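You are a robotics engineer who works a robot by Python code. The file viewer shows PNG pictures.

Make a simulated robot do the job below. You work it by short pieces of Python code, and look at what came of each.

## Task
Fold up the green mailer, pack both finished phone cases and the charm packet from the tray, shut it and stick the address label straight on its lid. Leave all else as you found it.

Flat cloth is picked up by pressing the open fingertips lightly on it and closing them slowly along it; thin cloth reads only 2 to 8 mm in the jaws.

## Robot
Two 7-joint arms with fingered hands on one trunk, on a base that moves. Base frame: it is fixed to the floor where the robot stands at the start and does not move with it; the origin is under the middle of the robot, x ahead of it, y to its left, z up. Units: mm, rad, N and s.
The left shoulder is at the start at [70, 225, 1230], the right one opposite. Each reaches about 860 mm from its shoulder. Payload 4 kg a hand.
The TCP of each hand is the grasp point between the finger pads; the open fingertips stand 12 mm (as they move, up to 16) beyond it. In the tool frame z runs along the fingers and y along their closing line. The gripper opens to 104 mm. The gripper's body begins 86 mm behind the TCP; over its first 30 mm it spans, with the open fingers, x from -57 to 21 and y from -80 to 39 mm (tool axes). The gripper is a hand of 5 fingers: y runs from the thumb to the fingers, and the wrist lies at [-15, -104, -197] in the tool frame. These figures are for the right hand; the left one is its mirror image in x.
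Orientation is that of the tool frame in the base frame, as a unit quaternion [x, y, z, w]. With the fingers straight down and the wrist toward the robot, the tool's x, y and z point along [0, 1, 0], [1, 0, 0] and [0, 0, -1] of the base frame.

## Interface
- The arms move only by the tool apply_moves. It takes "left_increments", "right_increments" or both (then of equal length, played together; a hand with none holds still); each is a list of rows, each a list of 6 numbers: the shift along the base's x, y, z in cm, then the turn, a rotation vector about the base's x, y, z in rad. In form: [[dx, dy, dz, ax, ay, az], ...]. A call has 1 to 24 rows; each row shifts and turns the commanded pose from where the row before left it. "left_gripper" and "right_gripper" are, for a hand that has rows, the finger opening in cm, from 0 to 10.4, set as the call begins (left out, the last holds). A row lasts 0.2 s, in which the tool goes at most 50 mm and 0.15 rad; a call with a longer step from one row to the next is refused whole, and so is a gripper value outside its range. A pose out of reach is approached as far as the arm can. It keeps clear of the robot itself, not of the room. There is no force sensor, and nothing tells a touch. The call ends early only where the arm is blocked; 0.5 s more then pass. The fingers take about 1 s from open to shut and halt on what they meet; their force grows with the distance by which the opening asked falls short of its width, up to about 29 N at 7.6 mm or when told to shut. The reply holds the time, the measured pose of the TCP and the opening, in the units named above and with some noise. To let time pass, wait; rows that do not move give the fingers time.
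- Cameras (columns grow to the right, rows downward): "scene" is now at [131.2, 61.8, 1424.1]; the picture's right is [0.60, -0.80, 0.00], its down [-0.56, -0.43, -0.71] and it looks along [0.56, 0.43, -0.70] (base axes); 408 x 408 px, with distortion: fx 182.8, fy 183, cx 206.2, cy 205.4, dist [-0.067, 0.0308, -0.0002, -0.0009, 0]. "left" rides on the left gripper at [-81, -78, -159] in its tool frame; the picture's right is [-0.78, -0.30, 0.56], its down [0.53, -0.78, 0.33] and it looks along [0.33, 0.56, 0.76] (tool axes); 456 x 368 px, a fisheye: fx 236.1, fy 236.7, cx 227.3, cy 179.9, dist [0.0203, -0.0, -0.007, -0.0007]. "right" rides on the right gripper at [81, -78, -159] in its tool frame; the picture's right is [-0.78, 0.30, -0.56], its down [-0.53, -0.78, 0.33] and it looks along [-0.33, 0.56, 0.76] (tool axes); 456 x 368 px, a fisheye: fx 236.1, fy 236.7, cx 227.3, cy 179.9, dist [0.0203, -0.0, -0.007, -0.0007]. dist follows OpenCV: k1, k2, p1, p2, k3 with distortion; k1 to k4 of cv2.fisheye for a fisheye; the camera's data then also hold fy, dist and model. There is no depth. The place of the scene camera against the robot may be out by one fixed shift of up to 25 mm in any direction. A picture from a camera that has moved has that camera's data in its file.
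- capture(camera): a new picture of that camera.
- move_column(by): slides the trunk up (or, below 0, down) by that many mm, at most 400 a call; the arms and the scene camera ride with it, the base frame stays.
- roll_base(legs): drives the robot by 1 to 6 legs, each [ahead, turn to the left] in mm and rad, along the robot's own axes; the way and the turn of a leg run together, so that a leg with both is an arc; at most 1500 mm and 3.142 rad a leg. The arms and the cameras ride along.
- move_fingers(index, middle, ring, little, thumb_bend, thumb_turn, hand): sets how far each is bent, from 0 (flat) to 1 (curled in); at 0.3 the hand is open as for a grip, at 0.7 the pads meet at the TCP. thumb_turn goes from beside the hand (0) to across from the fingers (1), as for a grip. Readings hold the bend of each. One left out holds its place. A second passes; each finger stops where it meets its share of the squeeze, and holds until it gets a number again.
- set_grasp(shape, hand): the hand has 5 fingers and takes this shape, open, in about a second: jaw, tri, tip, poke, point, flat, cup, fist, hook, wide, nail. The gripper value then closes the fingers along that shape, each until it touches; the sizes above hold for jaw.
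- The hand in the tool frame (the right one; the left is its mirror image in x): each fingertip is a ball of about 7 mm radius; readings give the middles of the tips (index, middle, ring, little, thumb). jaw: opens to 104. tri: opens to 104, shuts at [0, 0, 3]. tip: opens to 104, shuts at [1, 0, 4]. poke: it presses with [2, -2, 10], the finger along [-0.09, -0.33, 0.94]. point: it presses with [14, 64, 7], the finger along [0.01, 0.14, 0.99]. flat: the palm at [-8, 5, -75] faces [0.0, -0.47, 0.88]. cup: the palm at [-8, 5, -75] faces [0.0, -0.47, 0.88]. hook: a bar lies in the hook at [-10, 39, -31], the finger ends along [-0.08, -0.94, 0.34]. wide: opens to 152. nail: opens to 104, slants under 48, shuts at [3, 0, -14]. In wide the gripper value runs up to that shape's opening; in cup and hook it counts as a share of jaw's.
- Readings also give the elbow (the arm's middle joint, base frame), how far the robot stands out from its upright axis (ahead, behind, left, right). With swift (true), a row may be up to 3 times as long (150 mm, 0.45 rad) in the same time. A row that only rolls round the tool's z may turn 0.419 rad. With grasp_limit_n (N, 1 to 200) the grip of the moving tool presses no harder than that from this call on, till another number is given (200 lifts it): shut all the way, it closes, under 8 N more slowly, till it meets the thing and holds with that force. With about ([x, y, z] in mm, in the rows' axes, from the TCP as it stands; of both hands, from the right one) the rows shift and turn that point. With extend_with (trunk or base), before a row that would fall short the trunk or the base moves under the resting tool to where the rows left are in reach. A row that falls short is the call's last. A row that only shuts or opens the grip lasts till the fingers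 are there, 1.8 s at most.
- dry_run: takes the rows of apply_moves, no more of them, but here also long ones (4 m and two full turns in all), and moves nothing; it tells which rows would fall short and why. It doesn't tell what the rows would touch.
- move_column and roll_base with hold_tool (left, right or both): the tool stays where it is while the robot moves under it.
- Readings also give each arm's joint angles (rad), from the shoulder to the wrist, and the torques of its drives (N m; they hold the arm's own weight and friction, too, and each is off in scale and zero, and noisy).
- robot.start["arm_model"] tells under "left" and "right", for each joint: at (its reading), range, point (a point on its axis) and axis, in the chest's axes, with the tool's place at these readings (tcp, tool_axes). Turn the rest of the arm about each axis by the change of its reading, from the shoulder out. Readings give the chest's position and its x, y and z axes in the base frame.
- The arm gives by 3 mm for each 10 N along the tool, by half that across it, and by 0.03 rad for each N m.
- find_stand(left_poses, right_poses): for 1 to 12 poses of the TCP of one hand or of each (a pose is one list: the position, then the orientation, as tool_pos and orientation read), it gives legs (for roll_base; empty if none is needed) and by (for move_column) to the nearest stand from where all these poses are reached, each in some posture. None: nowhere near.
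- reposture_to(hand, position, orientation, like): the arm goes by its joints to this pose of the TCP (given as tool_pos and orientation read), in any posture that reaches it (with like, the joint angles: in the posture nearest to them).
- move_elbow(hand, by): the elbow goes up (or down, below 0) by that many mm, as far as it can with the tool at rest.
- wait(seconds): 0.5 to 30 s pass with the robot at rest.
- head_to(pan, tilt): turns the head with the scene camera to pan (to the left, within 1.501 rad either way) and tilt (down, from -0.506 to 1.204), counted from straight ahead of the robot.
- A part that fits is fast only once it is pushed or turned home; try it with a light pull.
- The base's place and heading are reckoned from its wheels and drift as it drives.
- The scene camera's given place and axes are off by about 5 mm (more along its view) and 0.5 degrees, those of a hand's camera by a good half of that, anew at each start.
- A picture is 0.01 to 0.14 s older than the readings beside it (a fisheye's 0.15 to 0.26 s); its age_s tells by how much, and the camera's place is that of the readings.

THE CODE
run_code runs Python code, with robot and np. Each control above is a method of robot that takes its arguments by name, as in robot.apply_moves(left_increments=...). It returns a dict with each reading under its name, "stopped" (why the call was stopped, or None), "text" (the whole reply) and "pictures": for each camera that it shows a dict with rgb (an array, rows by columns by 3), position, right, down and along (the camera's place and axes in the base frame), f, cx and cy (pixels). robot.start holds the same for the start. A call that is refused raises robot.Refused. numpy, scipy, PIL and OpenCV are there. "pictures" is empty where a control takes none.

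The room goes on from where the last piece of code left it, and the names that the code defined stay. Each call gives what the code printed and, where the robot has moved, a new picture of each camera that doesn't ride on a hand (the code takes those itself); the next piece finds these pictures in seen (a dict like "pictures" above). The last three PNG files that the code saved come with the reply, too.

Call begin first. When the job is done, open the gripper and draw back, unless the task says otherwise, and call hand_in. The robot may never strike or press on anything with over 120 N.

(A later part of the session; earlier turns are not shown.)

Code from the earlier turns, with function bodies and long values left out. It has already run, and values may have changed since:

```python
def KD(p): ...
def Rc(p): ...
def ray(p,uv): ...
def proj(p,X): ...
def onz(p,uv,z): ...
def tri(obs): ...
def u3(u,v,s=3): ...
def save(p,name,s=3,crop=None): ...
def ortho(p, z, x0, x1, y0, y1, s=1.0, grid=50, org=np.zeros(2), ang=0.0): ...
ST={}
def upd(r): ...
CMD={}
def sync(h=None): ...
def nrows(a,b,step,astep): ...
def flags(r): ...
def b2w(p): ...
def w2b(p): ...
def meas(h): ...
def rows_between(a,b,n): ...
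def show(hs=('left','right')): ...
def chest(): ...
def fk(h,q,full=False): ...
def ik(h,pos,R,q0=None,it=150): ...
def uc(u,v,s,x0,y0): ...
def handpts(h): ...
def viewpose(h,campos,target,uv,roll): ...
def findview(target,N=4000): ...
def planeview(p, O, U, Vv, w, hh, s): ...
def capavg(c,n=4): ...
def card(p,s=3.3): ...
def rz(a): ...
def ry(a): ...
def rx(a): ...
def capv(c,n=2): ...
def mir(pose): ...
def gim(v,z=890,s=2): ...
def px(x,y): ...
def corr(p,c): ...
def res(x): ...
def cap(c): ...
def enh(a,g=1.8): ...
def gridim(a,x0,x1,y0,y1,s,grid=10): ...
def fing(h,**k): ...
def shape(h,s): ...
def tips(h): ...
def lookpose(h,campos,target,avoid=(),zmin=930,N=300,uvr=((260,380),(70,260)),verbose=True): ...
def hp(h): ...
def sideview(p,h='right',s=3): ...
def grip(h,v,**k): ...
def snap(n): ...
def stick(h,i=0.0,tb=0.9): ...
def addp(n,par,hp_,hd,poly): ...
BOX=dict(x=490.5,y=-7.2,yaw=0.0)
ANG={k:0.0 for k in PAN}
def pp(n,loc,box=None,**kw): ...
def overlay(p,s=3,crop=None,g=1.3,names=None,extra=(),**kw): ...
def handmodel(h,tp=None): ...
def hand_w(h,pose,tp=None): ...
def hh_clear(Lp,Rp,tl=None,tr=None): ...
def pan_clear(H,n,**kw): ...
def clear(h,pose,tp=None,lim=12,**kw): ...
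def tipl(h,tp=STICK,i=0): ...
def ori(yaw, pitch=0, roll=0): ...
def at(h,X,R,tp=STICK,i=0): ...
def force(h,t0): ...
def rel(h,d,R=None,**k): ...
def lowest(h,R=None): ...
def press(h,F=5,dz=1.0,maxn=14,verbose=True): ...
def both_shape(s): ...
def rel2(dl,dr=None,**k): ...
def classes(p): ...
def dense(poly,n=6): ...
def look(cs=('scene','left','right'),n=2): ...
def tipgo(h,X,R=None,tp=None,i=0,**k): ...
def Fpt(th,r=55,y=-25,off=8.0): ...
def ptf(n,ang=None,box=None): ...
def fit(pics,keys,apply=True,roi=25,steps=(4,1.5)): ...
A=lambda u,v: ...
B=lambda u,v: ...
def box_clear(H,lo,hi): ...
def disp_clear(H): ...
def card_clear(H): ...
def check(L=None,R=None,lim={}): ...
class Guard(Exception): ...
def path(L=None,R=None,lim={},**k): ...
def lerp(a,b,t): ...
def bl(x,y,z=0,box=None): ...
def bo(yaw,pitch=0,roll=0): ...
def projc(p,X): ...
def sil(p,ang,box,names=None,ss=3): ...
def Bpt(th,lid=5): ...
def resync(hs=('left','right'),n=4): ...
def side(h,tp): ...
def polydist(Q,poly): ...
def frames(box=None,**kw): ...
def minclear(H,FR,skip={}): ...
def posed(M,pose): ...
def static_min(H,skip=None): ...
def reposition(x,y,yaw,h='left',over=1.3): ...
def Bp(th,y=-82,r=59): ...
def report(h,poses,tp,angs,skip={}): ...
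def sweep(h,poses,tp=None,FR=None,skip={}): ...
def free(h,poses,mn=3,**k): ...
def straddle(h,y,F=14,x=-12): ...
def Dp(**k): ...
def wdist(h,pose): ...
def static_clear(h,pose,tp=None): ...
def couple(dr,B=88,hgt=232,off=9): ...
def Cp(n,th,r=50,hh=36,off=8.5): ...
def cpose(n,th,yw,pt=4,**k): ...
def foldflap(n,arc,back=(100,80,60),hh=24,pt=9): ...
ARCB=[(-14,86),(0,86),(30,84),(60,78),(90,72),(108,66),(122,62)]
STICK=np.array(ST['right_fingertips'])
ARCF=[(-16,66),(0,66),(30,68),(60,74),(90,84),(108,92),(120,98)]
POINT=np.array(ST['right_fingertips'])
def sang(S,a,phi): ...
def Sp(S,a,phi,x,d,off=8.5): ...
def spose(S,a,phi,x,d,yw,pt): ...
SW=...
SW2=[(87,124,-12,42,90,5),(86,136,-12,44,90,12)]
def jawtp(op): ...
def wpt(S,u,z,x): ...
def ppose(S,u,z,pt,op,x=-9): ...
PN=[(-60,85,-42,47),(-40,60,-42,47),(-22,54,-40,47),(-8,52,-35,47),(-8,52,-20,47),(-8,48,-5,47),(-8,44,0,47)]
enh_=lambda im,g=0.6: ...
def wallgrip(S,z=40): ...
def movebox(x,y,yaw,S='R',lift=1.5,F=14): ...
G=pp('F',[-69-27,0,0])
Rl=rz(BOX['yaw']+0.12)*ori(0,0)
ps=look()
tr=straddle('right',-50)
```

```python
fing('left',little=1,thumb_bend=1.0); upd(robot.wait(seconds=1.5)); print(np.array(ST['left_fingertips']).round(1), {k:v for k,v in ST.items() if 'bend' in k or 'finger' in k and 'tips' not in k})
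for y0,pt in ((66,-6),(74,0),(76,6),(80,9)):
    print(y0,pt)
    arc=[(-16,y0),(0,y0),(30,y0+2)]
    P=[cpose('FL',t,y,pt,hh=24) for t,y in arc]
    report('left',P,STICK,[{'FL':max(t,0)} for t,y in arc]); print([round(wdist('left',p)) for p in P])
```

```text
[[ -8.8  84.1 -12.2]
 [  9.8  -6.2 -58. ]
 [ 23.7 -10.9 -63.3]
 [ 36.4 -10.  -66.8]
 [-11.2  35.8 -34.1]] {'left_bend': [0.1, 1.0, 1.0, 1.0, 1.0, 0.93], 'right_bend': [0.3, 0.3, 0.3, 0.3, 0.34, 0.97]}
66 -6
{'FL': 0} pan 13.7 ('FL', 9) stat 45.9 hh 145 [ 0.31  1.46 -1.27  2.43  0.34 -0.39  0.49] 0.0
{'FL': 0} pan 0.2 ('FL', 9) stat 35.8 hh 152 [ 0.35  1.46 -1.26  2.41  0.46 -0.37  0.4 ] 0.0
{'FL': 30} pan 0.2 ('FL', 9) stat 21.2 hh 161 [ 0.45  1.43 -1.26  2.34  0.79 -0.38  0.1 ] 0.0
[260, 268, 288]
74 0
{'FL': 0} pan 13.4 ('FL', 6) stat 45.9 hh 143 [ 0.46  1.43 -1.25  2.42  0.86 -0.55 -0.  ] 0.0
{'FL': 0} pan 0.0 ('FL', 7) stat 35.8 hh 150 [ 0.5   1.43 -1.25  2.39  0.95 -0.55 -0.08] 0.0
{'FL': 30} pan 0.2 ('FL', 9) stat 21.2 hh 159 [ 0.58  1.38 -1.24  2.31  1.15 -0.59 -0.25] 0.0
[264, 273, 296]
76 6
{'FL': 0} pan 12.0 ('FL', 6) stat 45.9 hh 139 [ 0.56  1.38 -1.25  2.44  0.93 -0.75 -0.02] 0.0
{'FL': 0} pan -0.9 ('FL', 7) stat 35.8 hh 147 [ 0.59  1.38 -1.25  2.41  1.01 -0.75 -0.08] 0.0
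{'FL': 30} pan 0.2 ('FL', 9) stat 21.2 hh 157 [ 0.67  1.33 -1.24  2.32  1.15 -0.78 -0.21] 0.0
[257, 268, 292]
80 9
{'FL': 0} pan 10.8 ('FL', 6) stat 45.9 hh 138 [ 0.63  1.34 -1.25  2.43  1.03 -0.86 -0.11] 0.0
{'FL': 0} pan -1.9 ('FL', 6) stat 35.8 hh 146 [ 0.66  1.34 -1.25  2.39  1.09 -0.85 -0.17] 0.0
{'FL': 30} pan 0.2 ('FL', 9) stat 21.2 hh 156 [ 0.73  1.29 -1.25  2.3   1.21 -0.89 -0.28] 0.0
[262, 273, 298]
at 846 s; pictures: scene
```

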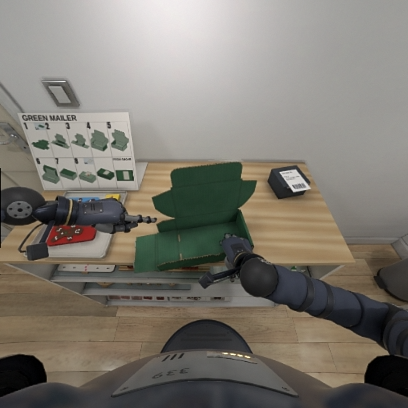

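```python
M=handmodel('left')
for t,y in ARCB:
    H=posed(M,cpose('BL',t,y,9,hh=24)); FR=frames(BL=max(t,0)); FR.pop('BL'); print(t,minclear(H,FR))
```

```text
-14 (np.float64(22.01635607046506), 'OL', 9)
0 (np.float64(16.127920173073708), 'OL', 9)
30 (np.float64(16.238713027152887), 'OL', 9)
60 (np.float64(17.88735090346923), 'OL', 9)
90 (np.float64(18.73033992217889), 'OL', 9)
108 (np.float64(18.744158097148404), 'base', 9)
122 (np.float64(18.492175099775938), 'base', 9)
at 846 s; pictures: none, as the robot has not moved
```

```python
pic=foldflap('BL',ARCB)
ANG['BL']=88
rel('left',rz(BOX['yaw']).apply([0,30,20]),step=15)
ps=look()
overlay(pic[1],2,BL=122).save('a.png'); overlay(ps[0],4,(130,140,310,290)).save('b.png'); overlay(ps[2],2).save('c.png'); show()
```

```text
0 [ 1.5  0.6 -1.5] [-8.8, 84.1, -12.2] [ 0.9 -0.3 -0. ]
30 [ 0.8  0.2 -0.1] [-8.6, 78.8, -7.9] [0.9 1.2 2.6]
60 [ 2.2  0.6 -0.4] [-9.8, 92.2, -19.3] [0.3 2.8 4.2]
90 [ 1.3 -0.4 -0.1] [-11.1, 94.3, -22.2] [0.3 2.3 3.1]
108 [ 3.2  0.7 -0.7] [-12.8, 95.1, -22.4] [0.1 2.6 2.7]
122 [ 2.   0.9 -0.6] [-15.3, 95.6, -22.8] [-0.3  2.   3.3]
left pos [397.3 239.1 928.2] err [-0.5 -0.1 -1.1] rerr [-0.005  0.003 -0.001] open 45.6 q [1.56, 1.234, -2.025, 2.108, 1.473, -0.703, -0.295] elb [ 197.  528. 1263.]
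right pos [361.5 -70.4 889.7] err [-1.1 -2.2  5.9] rerr [ 0.005 -0.03   0.   ] open 99.0 q [0.321, 0.583, -1.129, 2.328, -0.075, -1.543, 1.056] elb [ 168. -396. 1003.]
at 861 s; pictures: scene, a.png, b.png, c.png
```

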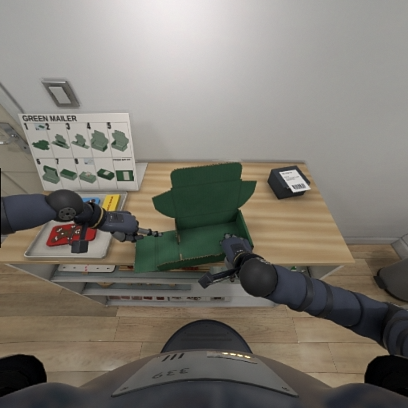

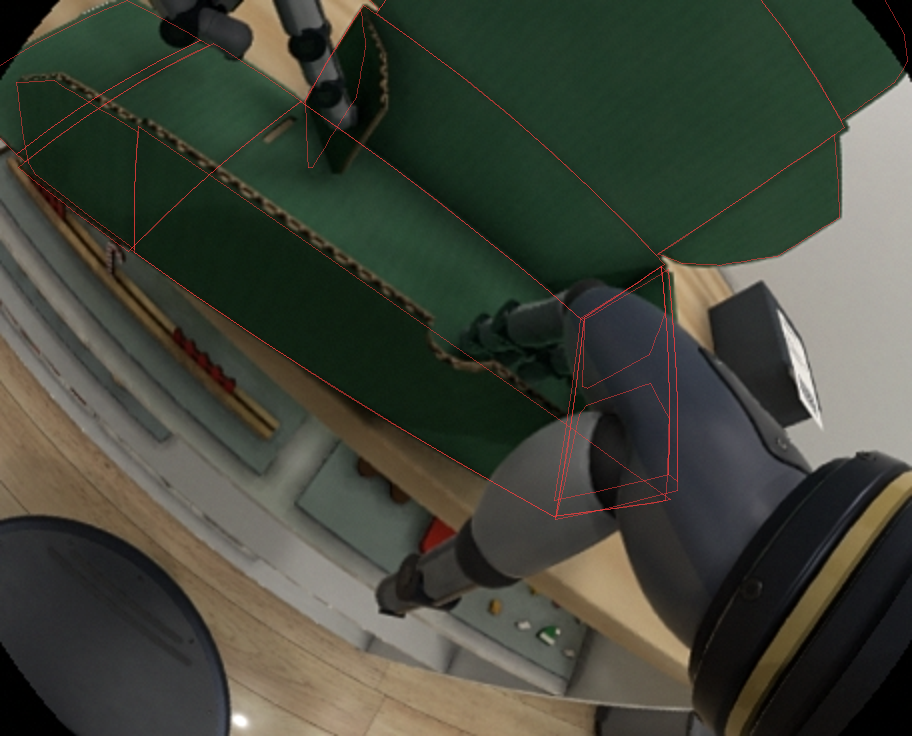

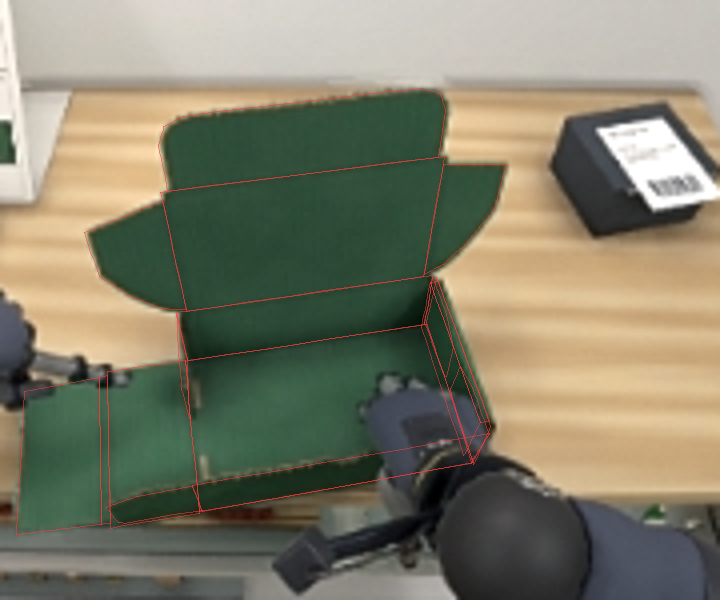

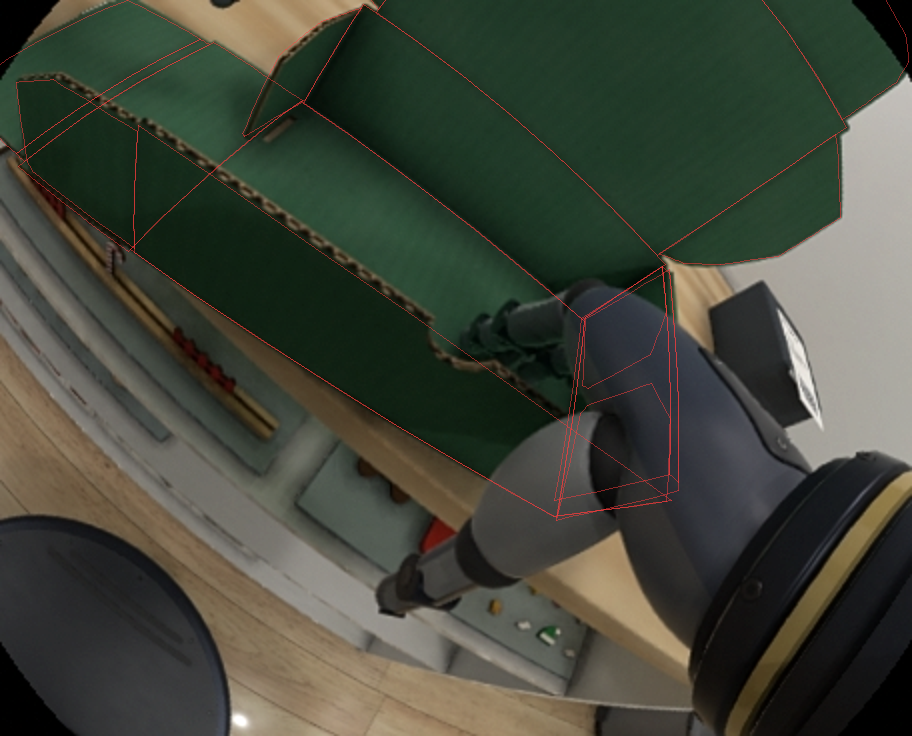

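```python
ANG.update(BL=90,F=87)
free('left',[(CMD['left'][0]+[-5,20,55],None)],step=25)
ARCF2=[(-16,78),(0,78),(30,78),(60,80),(90,86),(108,92),(120,98)]
pic=foldflap('FL',ARCF2,pt=5)
ANG['FL']=90
rel('left',rz(BOX['yaw']).apply([0,30,20]),step=15)
ps=look()
overlay(pic[1],2,FL=122).save('a.png'); overlay(ps[0],4,(130,140,310,290)).save('b.png'); overlay(ps[2],2).save('c.png'); show()
```

```text
0 [ 1.5 -1.6  0.2] [-17.1, 97.3, -24.9] [-0.4  0.3  1.4]
30 [ 0.5 -0.  -2.4] [-20.1, 97.0, -25.4] [-2.3 -0.8 -2.2]
60 [ 1.3  0.2 -2.3] [-20.8, 96.8, -25.8] [-2.5 -0.5 -2.8]
90 [ 1.6  0.6 -1.2] [-18.8, 97.0, -25.7] [-1.5 -1.9 -5.8]
108 [ 1.7  1.2 -1.1] [-19.8, 97.6, -28.9] [-0.8 -1.4 -6.8]
120 [ 1.2  0.9 -1.7] [-19.8, 97.6, -28.9] [-0.2 -3.3 -8.9]
left pos [335.7 226.8 922.2] err [-0.1 -0.7 -0.2] rerr [-0.003 -0.    -0.   ] open 49.7 q [1.543, 1.377, -2.107, 2.309, 1.272, -0.616, -0.178] elb [ 150.  541. 1256.]
right pos [360.7 -69.6 890.5] err [-1.9 -1.4  6.7] rerr [ 0.007 -0.031 -0.002] open 98.9 q [0.325, 0.581, -1.126, 2.339, -0.07, -1.557, 1.052] elb [ 170. -392. 1000.]
at 878 s; pictures: scene, a.png, b.png, c.png
```

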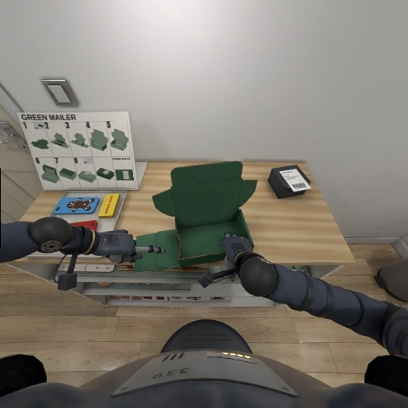

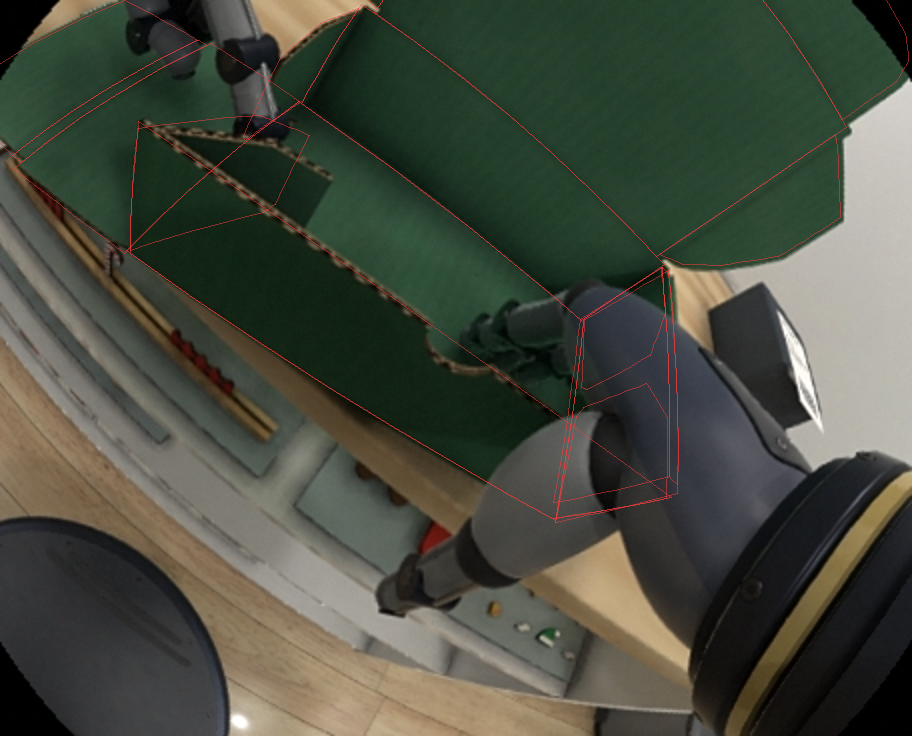

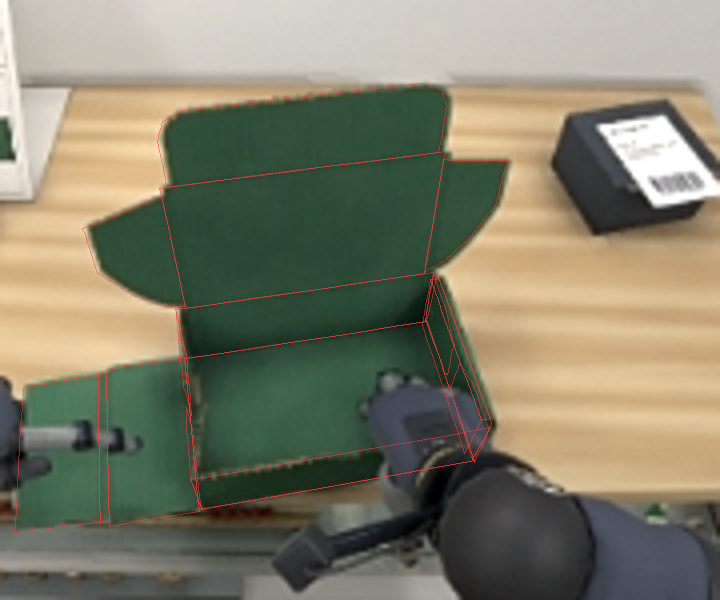

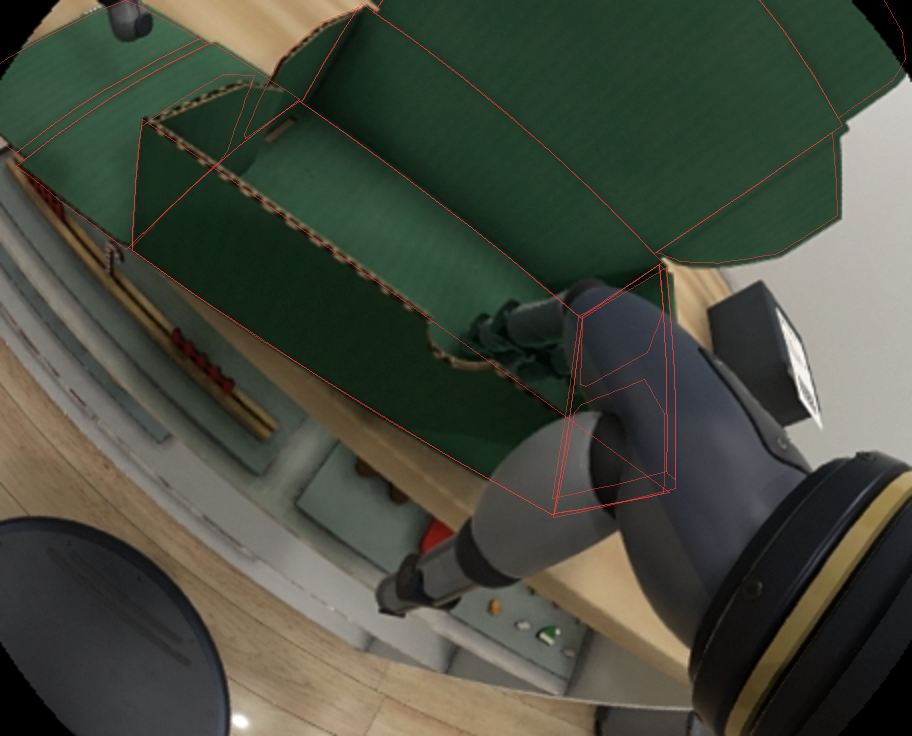

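```python
ANG.update(FL=100)
free('left',[(CMD['left'][0]+[5,15,75],None),(np.array([360,250,1000.]),ori(-70,-20))],step=25)
shape('left','jaw'); robot.wait(seconds=0.8); shape('left','point'); upd(robot.wait(seconds=1.2))
print(np.array(ST['left_fingertips']).round(1))
r=upd(robot.move_elbow(hand='left',by=-220)); show()
P0=spose('L',*SW[0]); print(P0[0])
```

```text
[[-14.1  63.   -0.3]
 [  9.5  -7.4 -56.7]
 [ 24.6 -10.1 -62.4]
 [ 36.8 -10.1 -66.6]
 [-18.1  30.9 -27.1]]
left pos [360.1 249.1 999.6] err [ 0.1 -0.9 -0.4] rerr [-0.002  0.002 -0.001] open 0.3 q [2.07, 1.67, -2.464, 2.173, 2.304, -0.654, -1.29] elb [  58.  552. 1243.]
right pos [360.8 -69.3 890.2] err [-1.8 -1.1  6.4] rerr [ 0.007 -0.031 -0.001] open 98.4 q [0.328, 0.581, -1.127, 2.339, -0.068, -1.557, 1.052] elb [ 168. -393. 1000.]
[321.914 228.273 797.737]
at 886 s; pictures: scene
```

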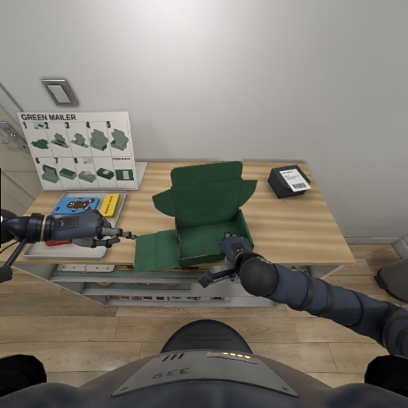

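```python
free('left',[(np.array([415,225,965.]),ori(-62,2))],step=20,astep=0.08); show(['left'])
r=upd(robot.move_elbow(hand='left',by=-200)); show(['left'])
```

```text
left pos [415.8 223.8 963.5] err [ 0.8 -1.2 -1.5] rerr [-0.005 -0.001  0.005] open 0.3 q [1.955, 1.19, -2.409, 2.133, 1.634, -0.492, -0.311] elb [ 201.  523. 1307.]
left pos [416.2 224.2 964. ] err [ 1.2 -0.8 -1. ] rerr [ 0.001 -0.002  0.003] open 0.3 q [0.298, 1.028, -0.405, 2.138, 1.321, -1.225, -0.387] elb [ 140.  503. 1105.]
at 891 s; pictures: scene
```

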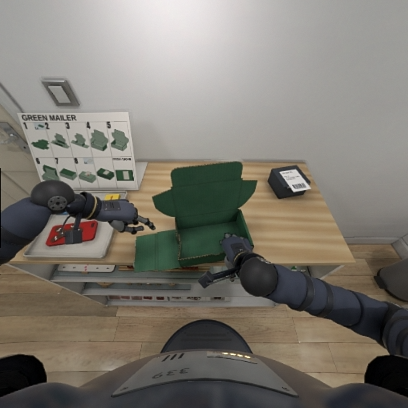

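```python
P0=spose('L',*SW[0]); pre=(P0[0]+[-45,40,0],P0[1])
way=[(np.array([350,255,975.]),ori(-55,-22)),(np.array([290,265,945.]),ori(-48,-42)),(np.array([275,268,860.]),ori(-45,-58)),pre,P0]
print(sweep('left',way),check(L=way,lim=dict(table=3)))
q=None
for w in way:
    q,e,ea,pts=ik('left',*w,q0=q); print(q.round(2),round(e,1),pts[3].round(),round(wdist('left',w)))
report('left',[spose('L',*s) for s in SW+SW2],POINT,[sang('L',max(s[0],0),s[1]) for s in SW+SW2],skip={'IL':[6,7,8,9]})
```

```text
(np.float64(10.6), 'IL', 6, 4, 8, 8) {}
[-0.47  0.64  0.46  2.27  1.56 -1.19 -0.85] 0.0 [ -32.  426. 1029.] 306
[-0.64  0.15  0.7   2.16  1.84 -1.33 -1.39] 0.0 [-112.  284.  999.] 336
[-0.57  0.04  0.66  1.71  2.07 -1.49 -1.87] 0.0 [-95. 248. 982.] 451
[-0.46  0.07  0.62  1.38  2.09 -1.6  -2.08] 0.0 [-61. 255. 966.] 520
[-0.4   0.03  0.53  1.42  2.04 -1.48 -2.07] 0.0 [-43. 240. 958.] 512
{'OL': 0, 'GL': 0.0, 'IL': 0.0} pan 12.9 ('IL', 4) stat 14.4 hh 251 [-0.41  0.04  0.52  1.42  2.06 -1.47 -2.08] 0.0
{'OL': 5, 'GL': 0.0, 'IL': 0.0} pan 9.6 ('IL', 4) stat 15.3 hh 235 [-0.47  0.04  0.52  1.59  2.05 -1.4  -1.97] 0.0
{'OL': 18, 'GL': 0.0, 'IL': 0.0} pan 6.9 ('IL', 4) stat 23.6 hh 217 [-0.56  0.07  0.51  1.83  1.94 -1.26 -1.78] 0.0
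{'OL': 32, 'GL': 0.0, 'IL': 0.0} pan 6.9 ('IL', 4) stat 36.5 hh 199 [-0.57  0.2   0.47  2.03  1.77 -1.19 -1.49] 0.0
{'OL': 46, 'GL': 0.0, 'IL': 0.0} pan 12.5 ('IL', 4) stat 54.7 hh 184 [-0.46  0.39  0.38  2.02  1.79 -1.22 -1.37] 0.0
{'OL': 60, 'GL': 0.0, 'IL': 0.0} pan 19.1 ('IL', 4) stat 64.2 hh 171 [-0.3   0.55  0.22  1.95  1.87 -1.24 -1.34] 0.0
{'OL': 75, 'GL': 0.0, 'IL': 0.0} pan 26.5 ('IL', 4) stat 77.5 hh 154 [-0.13  0.64  0.05  1.9   1.92 -1.26 -1.32] 0.0
{'OL': 89, 'GL': 1.5, 'IL': 1.5} pan 28.6 ('DL', 51) stat 86.9 hh 136 [-0.06  0.64 -0.05  1.92  1.89 -1.21 -1.27] 0.0
{'OL': 90, 'GL': 15.0, 'IL': 15.0} pan 20.2 ('DL', 51) stat 97.9 hh 119 [ 0.02  0.71 -0.18  1.98  1.81 -1.11 -1.15] 0.0
{'OL': 90, 'GL': 30.0, 'IL': 30.0} pan 20.5 ('DL', 51) stat 95.0 hh 98 [ 0.18  0.82 -0.41  2.04  1.65 -1.01 -0.93] 0.0
{'OL': 90, 'GL': 45.0, 'IL': 45.0} pan 18.9 ('IL', 72) stat 76.7 hh 87 [ 0.43  0.88 -0.67  2.08  1.45 -1.04 -0.65] 0.0
{'OL': 88, 'GL': 56.0, 'IL': 56.0} pan 10.4 ('IL', 72) stat 61.7 hh 87 [ 0.6   0.9  -0.86  2.09  1.37 -1.06 -0.52] 0.0
{'OL': 87, 'GL': 62.0, 'IL': 62.0} pan 8.4 ('IL', 72) stat 52.5 hh 87 [ 0.84  0.88 -1.1   2.09  1.31 -1.15 -0.34] 0.0
{'OL': 86, 'GL': 68.0, 'IL': 68.0} pan 4.4 ('IL', 72) stat 43.1 hh 90 [ 0.99  0.84 -1.26  2.08  1.28 -1.21 -0.24] 0.0
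at 891 s; pictures: none, as the robot has not moved
```

```python
free('left',way[:4],step=25,astep=0.1,lim=dict(table=3)); show(['left'])
free('left',way[4:],step=12,lim=dict(table=3))
ps=look()
overlay(ps[0],4,(110,160,290,310)).save('a.png'); overlay(ps[1],2).save('b.png'); overlay(ps[2],2).save('c.png'); show(); print(tips('left')[0], Sp('L',-10,0,-53,44))
```

```text
left pos [277.1 265.2 796. ] err [ 0.2 -3.  -1.7] rerr [-0.006 -0.001  0.001] open 0.3 q [-0.536, 0.211, 0.41, 1.363, 2.313, -1.456, -2.199] elb [-79. 297. 986.]
left pos [322.3 226.7 796.9] err [ 0.4 -1.6 -0.8] rerr [-0.004 -0.001  0.002] open 0.3 q [-0.459, 0.161, 0.349, 1.403, 2.238, -1.347, -2.168] elb [-58. 278. 968.]
right pos [361.  -69.  890.5] err [-1.5 -0.8  6.7] rerr [ 0.008 -0.032  0.   ] open 98.7 q [0.325, 0.583, -1.129, 2.334, -0.072, -1.546, 1.054] elb [ 169. -395. 1004.]
[333.314 196.341 852.797] [332.573 197.548 852.791]
at 896 s; pictures: scene, a.png, b.png, c.png
```

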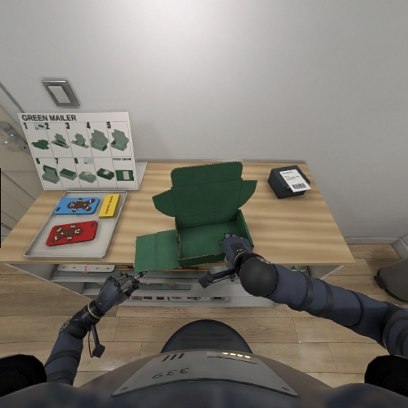

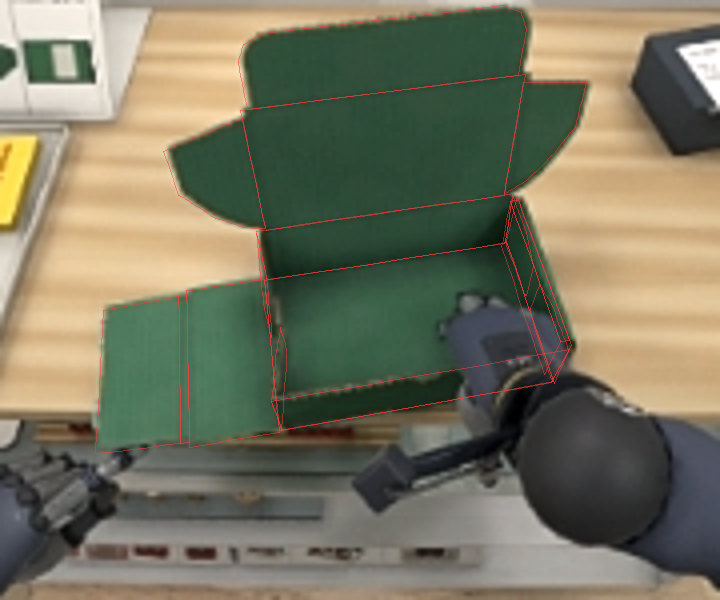

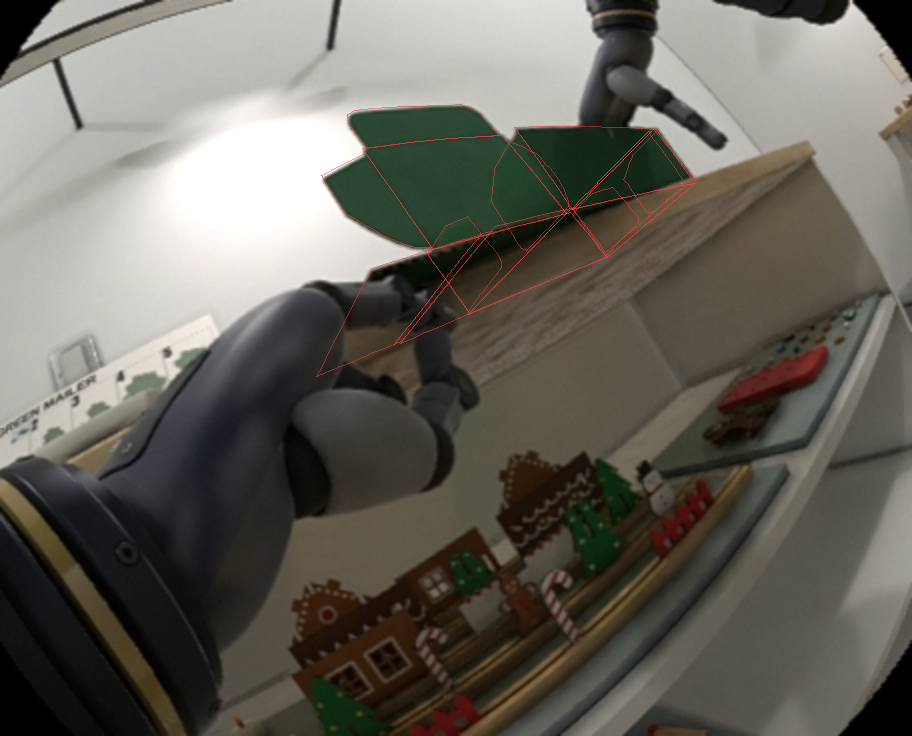

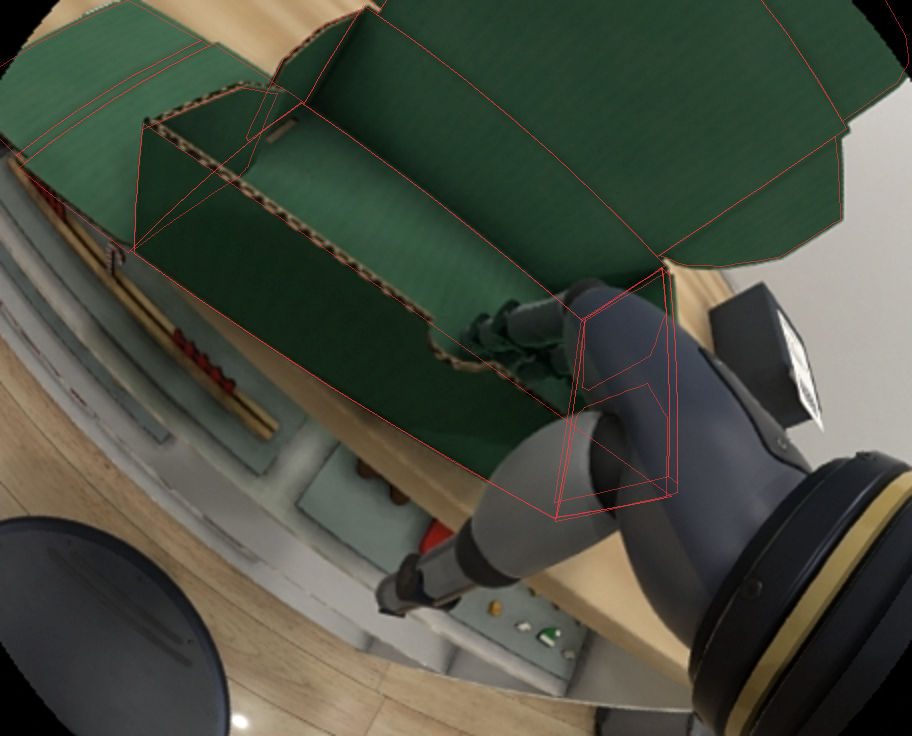

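```python
TRAYPIC=ps[0]
path(L=[spose('L',*s) for s in SW[1:5]],step=10,astep=0.07,lim=dict(table=3))
p1=cap('scene')
path(L=[spose('L',*s) for s in SW[5:8]],step=10,astep=0.07)
ANG.update(sang('L',89,3))
ps=look()
overlay(p1,4,(110,140,290,290),**sang('L',46,0)).save('a.png'); overlay(ps[0],4,(110,140,290,290)).save('b.png'); overlay(ps[2],2).save('c.png'); show()
```

```text
left pos [397.8 147.  961.4] err [-0.3 -0.6 -0.7] rerr [ 0.001 -0.     0.001] open 0.1 q [-0.047, 0.717, -0.122, 1.915, 1.958, -1.122, -1.302] elb [  78.  435. 1019.]
right pos [361.2 -69.  890.5] err [-1.4 -0.8  6.7] rerr [ 0.005 -0.032  0.003] open 98.7 q [0.325, 0.583, -1.127, 2.334, -0.07, -1.548, 1.054] elb [ 169. -396. 1003.]
at 903 s; pictures: scene, a.png, b.png, c.png
```

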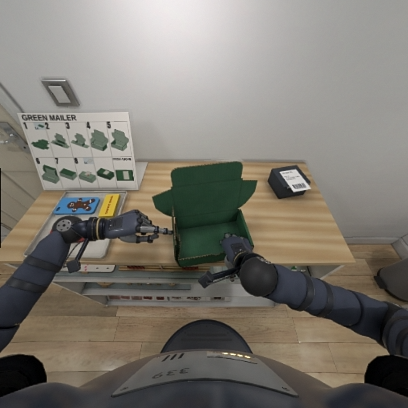

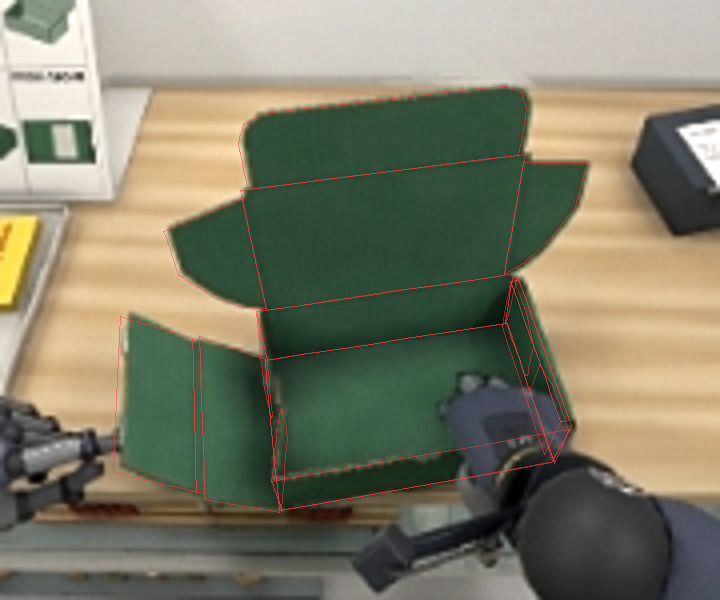

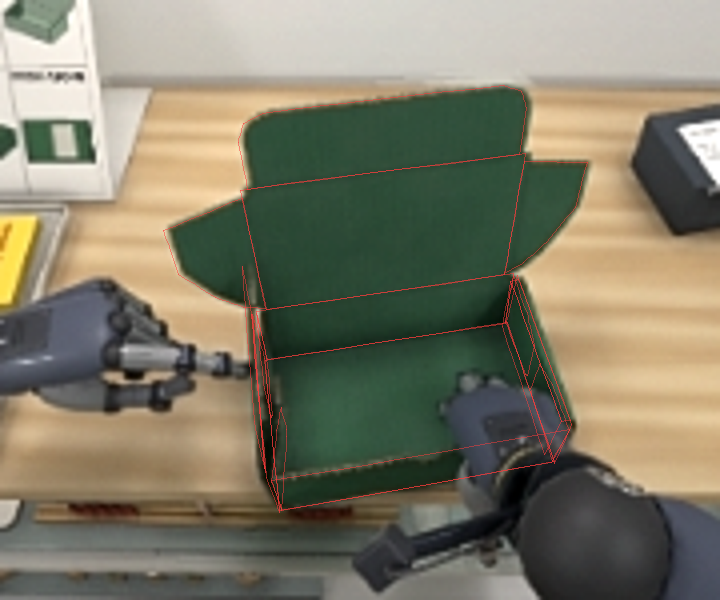

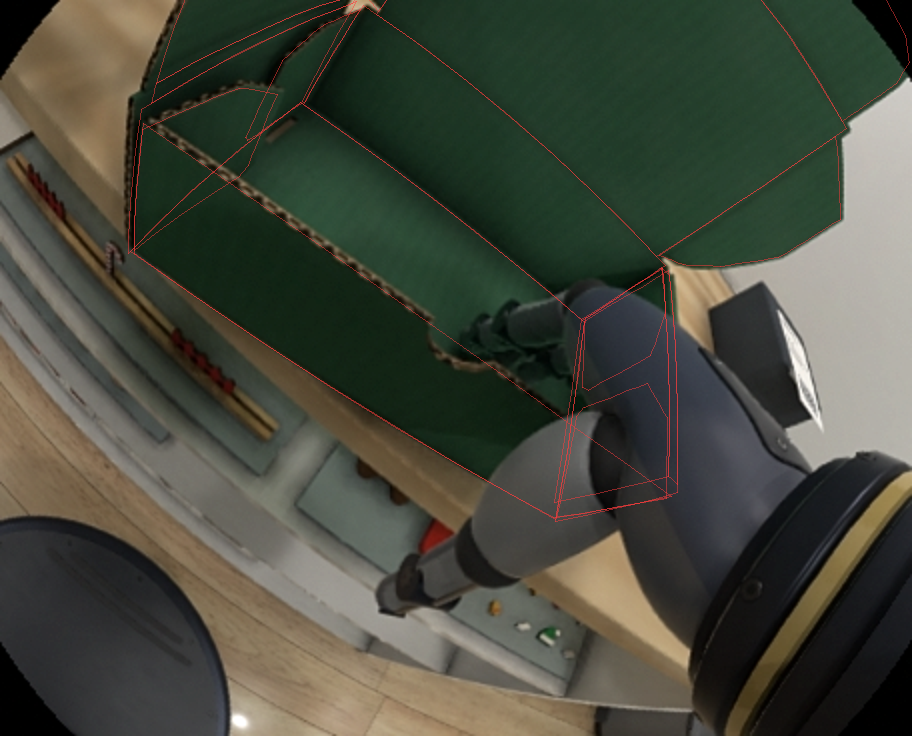

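```python
path(L=[spose('L',*s) for s in SW[8:11]],step=8,astep=0.06)
p1=cap('right')
path(L=[spose('L',*s) for s in SW[11:]+SW2],step=7,astep=0.06)
ANG.update(sang('L',86,128))
ps=look()
overlay(p1,2,**sang('L',90,90)).save('a.png'); overlay(ps[0],4,(110,140,290,290)).save('b.png'); overlay(ps[2],2).save('c.png'); show()
```

```text
left pos [404.3 112.7 944.8] err [-0.1 -0.8  1.2] rerr [-0.005 -0.001 -0.   ] open 0.0 q [0.585, 0.639, -0.745, 2.072, 1.105, -1.557, -0.38] elb [ 233.  410. 1049.]
right pos [361.1 -69.1 890.4] err [-1.5 -0.9  6.6] rerr [ 0.005 -0.03   0.003] open 98.7 q [0.325, 0.583, -1.127, 2.334, -0.07, -1.548, 1.052] elb [ 169. -396. 1003.]
at 909 s; pictures: scene, a.png, b.png, c.png
```

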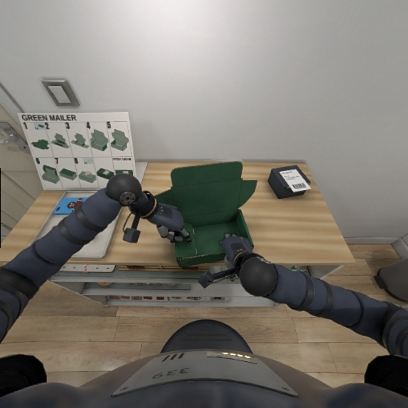

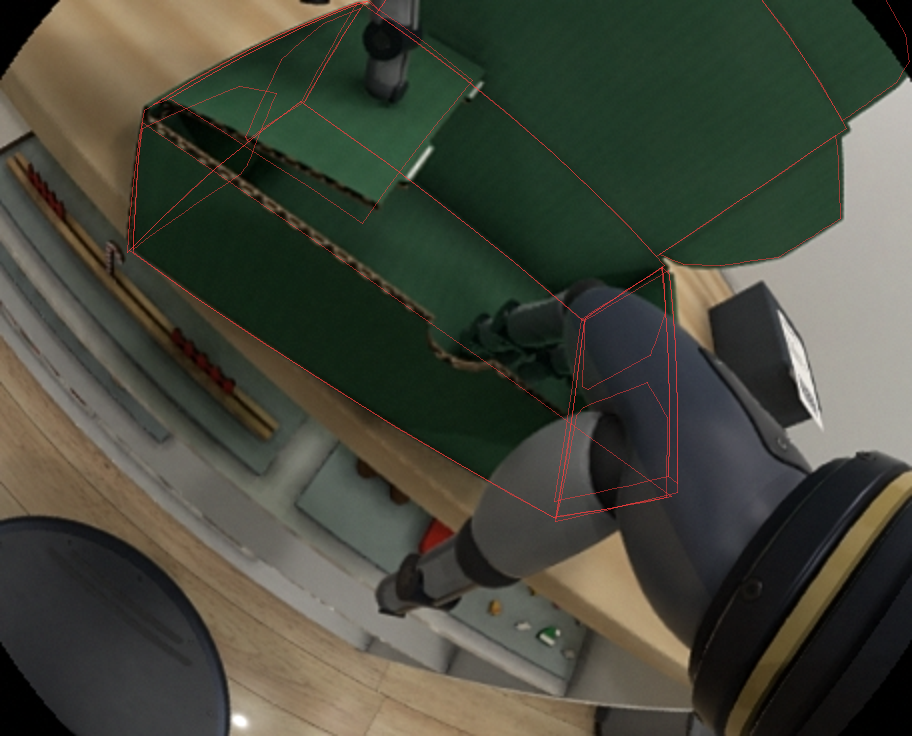

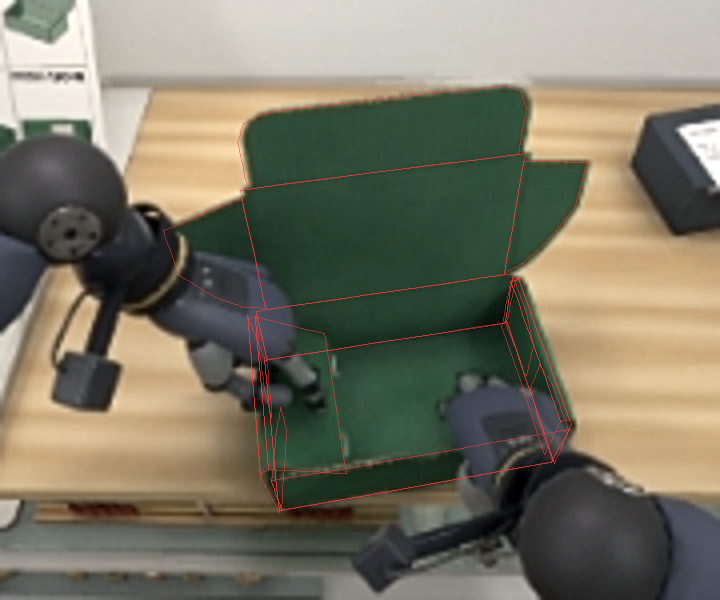

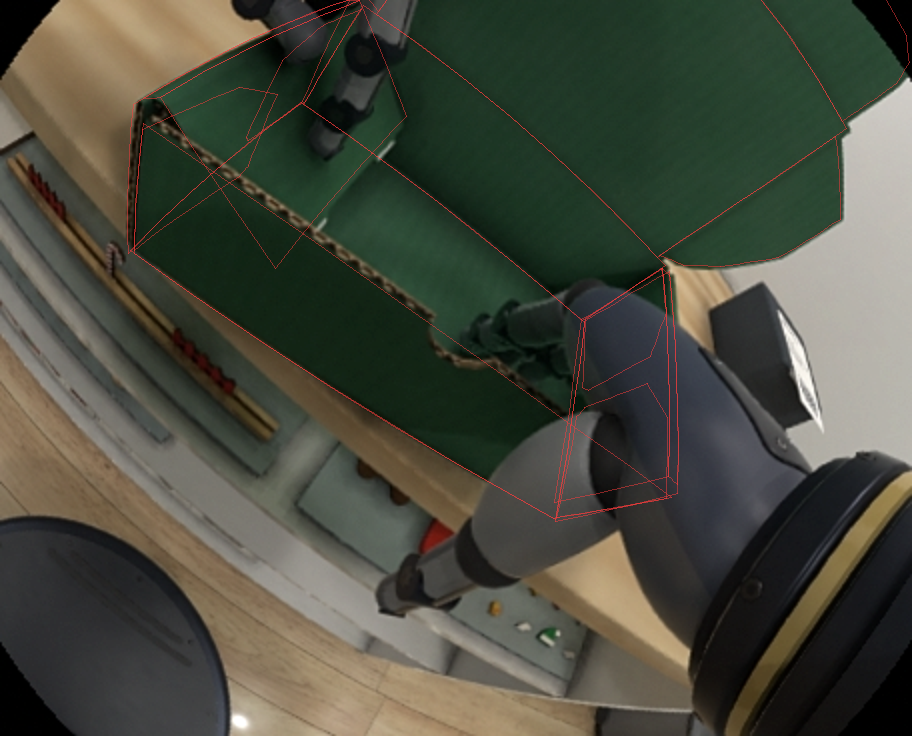

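```python
P=[spose('L',87,124,-12,42,90,5),spose('L',88,108,-12,40,90,-8),spose('L',85,92,-12,38,90,-20),spose('L',72,88,-12,36,90,-28),spose('L',58,80,-12,34,90,-35)]
P.append((P[-1][0]+rz(BOX['yaw']).apply([0,25,45]),P[-1][1]))
path(L=P,step=10,astep=0.08)
ANG.update(sang('L',64,96))
rel('left',[0,15,35],step=25)
shape('left','jaw'); robot.wait(seconds=0.8); grip('left',4.7); upd(robot.wait(seconds=1.0))
print(np.array(ST['left_fingertips']).round(1))
ps=look()
overlay(ps[0],4,(110,140,290,290)).save('a.png'); overlay(ps[1],2).save('b.png'); overlay(ps[2],2).save('c.png'); show()
```

```text
[[ -5.5  31.6   4.9]
 [ 11.5  30.1   3.5]
 [ 28.7  30.4  -0.5]
 [ 41.9  32.7 -11.7]
 [ -0.7 -31.    3.5]]
left pos [ 391.9  197.  1019.1] err [ 0.4 -1.3 -1.6] rerr [0.002 0.004 0.003] open 46.8 q [-0.059, 0.937, -0.009, 2.007, 2.075, -1.133, -1.182] elb [  79.  486. 1074.]
right pos [362.1 -69.  889.8] err [-0.5 -0.8  6. ] rerr [ 0.005 -0.03   0.003] open 98.8 q [0.325, 0.583, -1.127, 2.332, -0.07, -1.546, 1.054] elb [ 169. -396. 1001.]
at 919 s; pictures: scene, a.png, b.png, c.png
```

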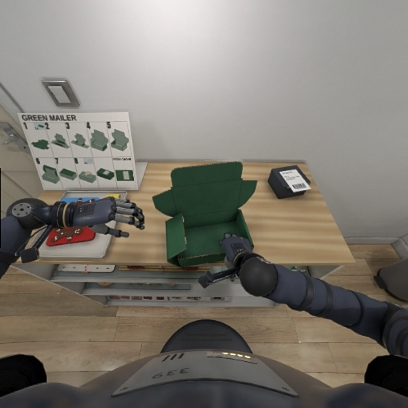

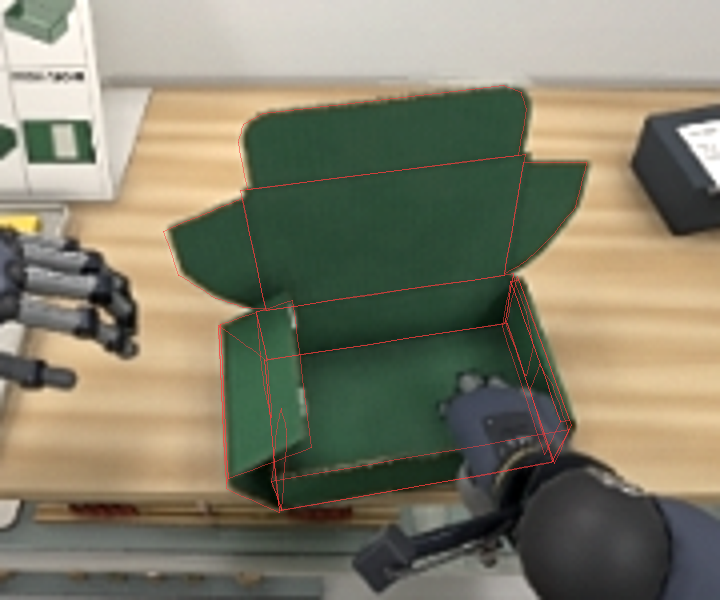

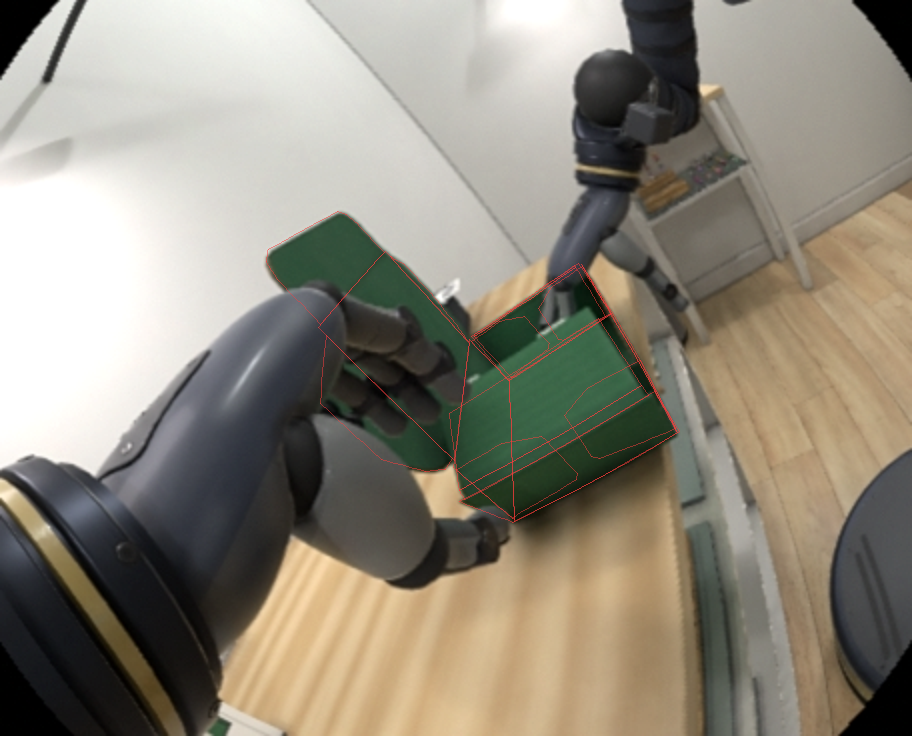

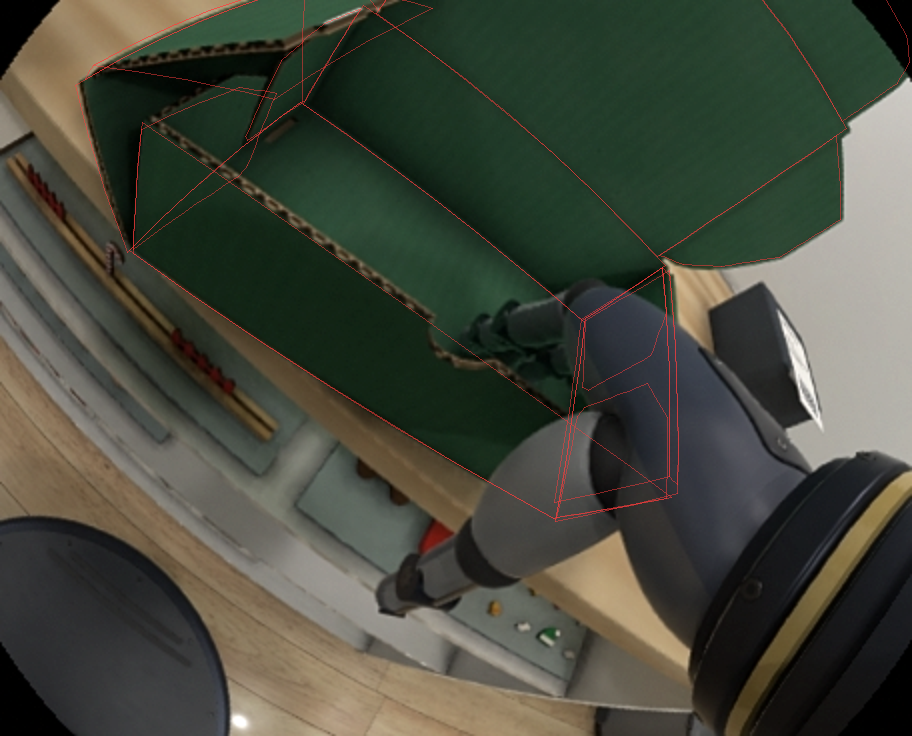

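```python
ANG.update(sang('L',64,88))
free('left',[ppose('L',*PN[0])],step=20)
path(L=[ppose('L',*p) for p in PN[1:]],step=8,astep=0.06)
p1=cap('right')
for z,op in [(39,39),(35,31),(32,23),(31,15)]:
    path(L=[ppose('L',-8.3,z,0,op)],step=5); grip('left',op/10); upd(robot.wait(seconds=0.5))
    print(z,op,(meas('left')[0]-CMD['left'][0]).round(1),ST['left_opening'],np.array(ST['left_fingertips'])[[0,1,2,4],1])
ANG.update(sang('L',90,172))
ps=look()
save(p1,'a.png',2); save(ps[1],'b.png',2); save(ps[2],'c.png',2); show()
```

```text
39 39 [ 0.2 -0.5 -1.5] 36.8 [ 24.5  26.2  21.6 -26.8]
35 31 [-0.6 -0.2 -0.8] 30.4 [ 22.2  22.9  20.1 -20.9]
32 23 [-0.1  0.5  0.3] 23.9 [ 19.1  20.2  17.4 -17.1]
31 15 [ 1.  -2.2  0.1] 19.4 [ 16.5  18.2  16.8 -14. ]
left pos [398.8  81.2 916. ] err [ 0.8 -2.4  0.1] rerr [-0.004 -0.004  0.002] open 19.9 q [0.447, 0.672, -0.735, 2.066, 1.122, -1.278, -0.475] elb [ 198.  415. 1032.]
right pos [362.6 -68.9 889.8] err [ 0.  -0.7  6. ] rerr [ 0.001 -0.034 -0.004] open 98.7 q [0.325, 0.581, -1.127, 2.33, -0.073, -1.55, 1.056] elb [ 169. -396. 1001.]
at 935 s; pictures: scene, a.png, b.png, c.png
```

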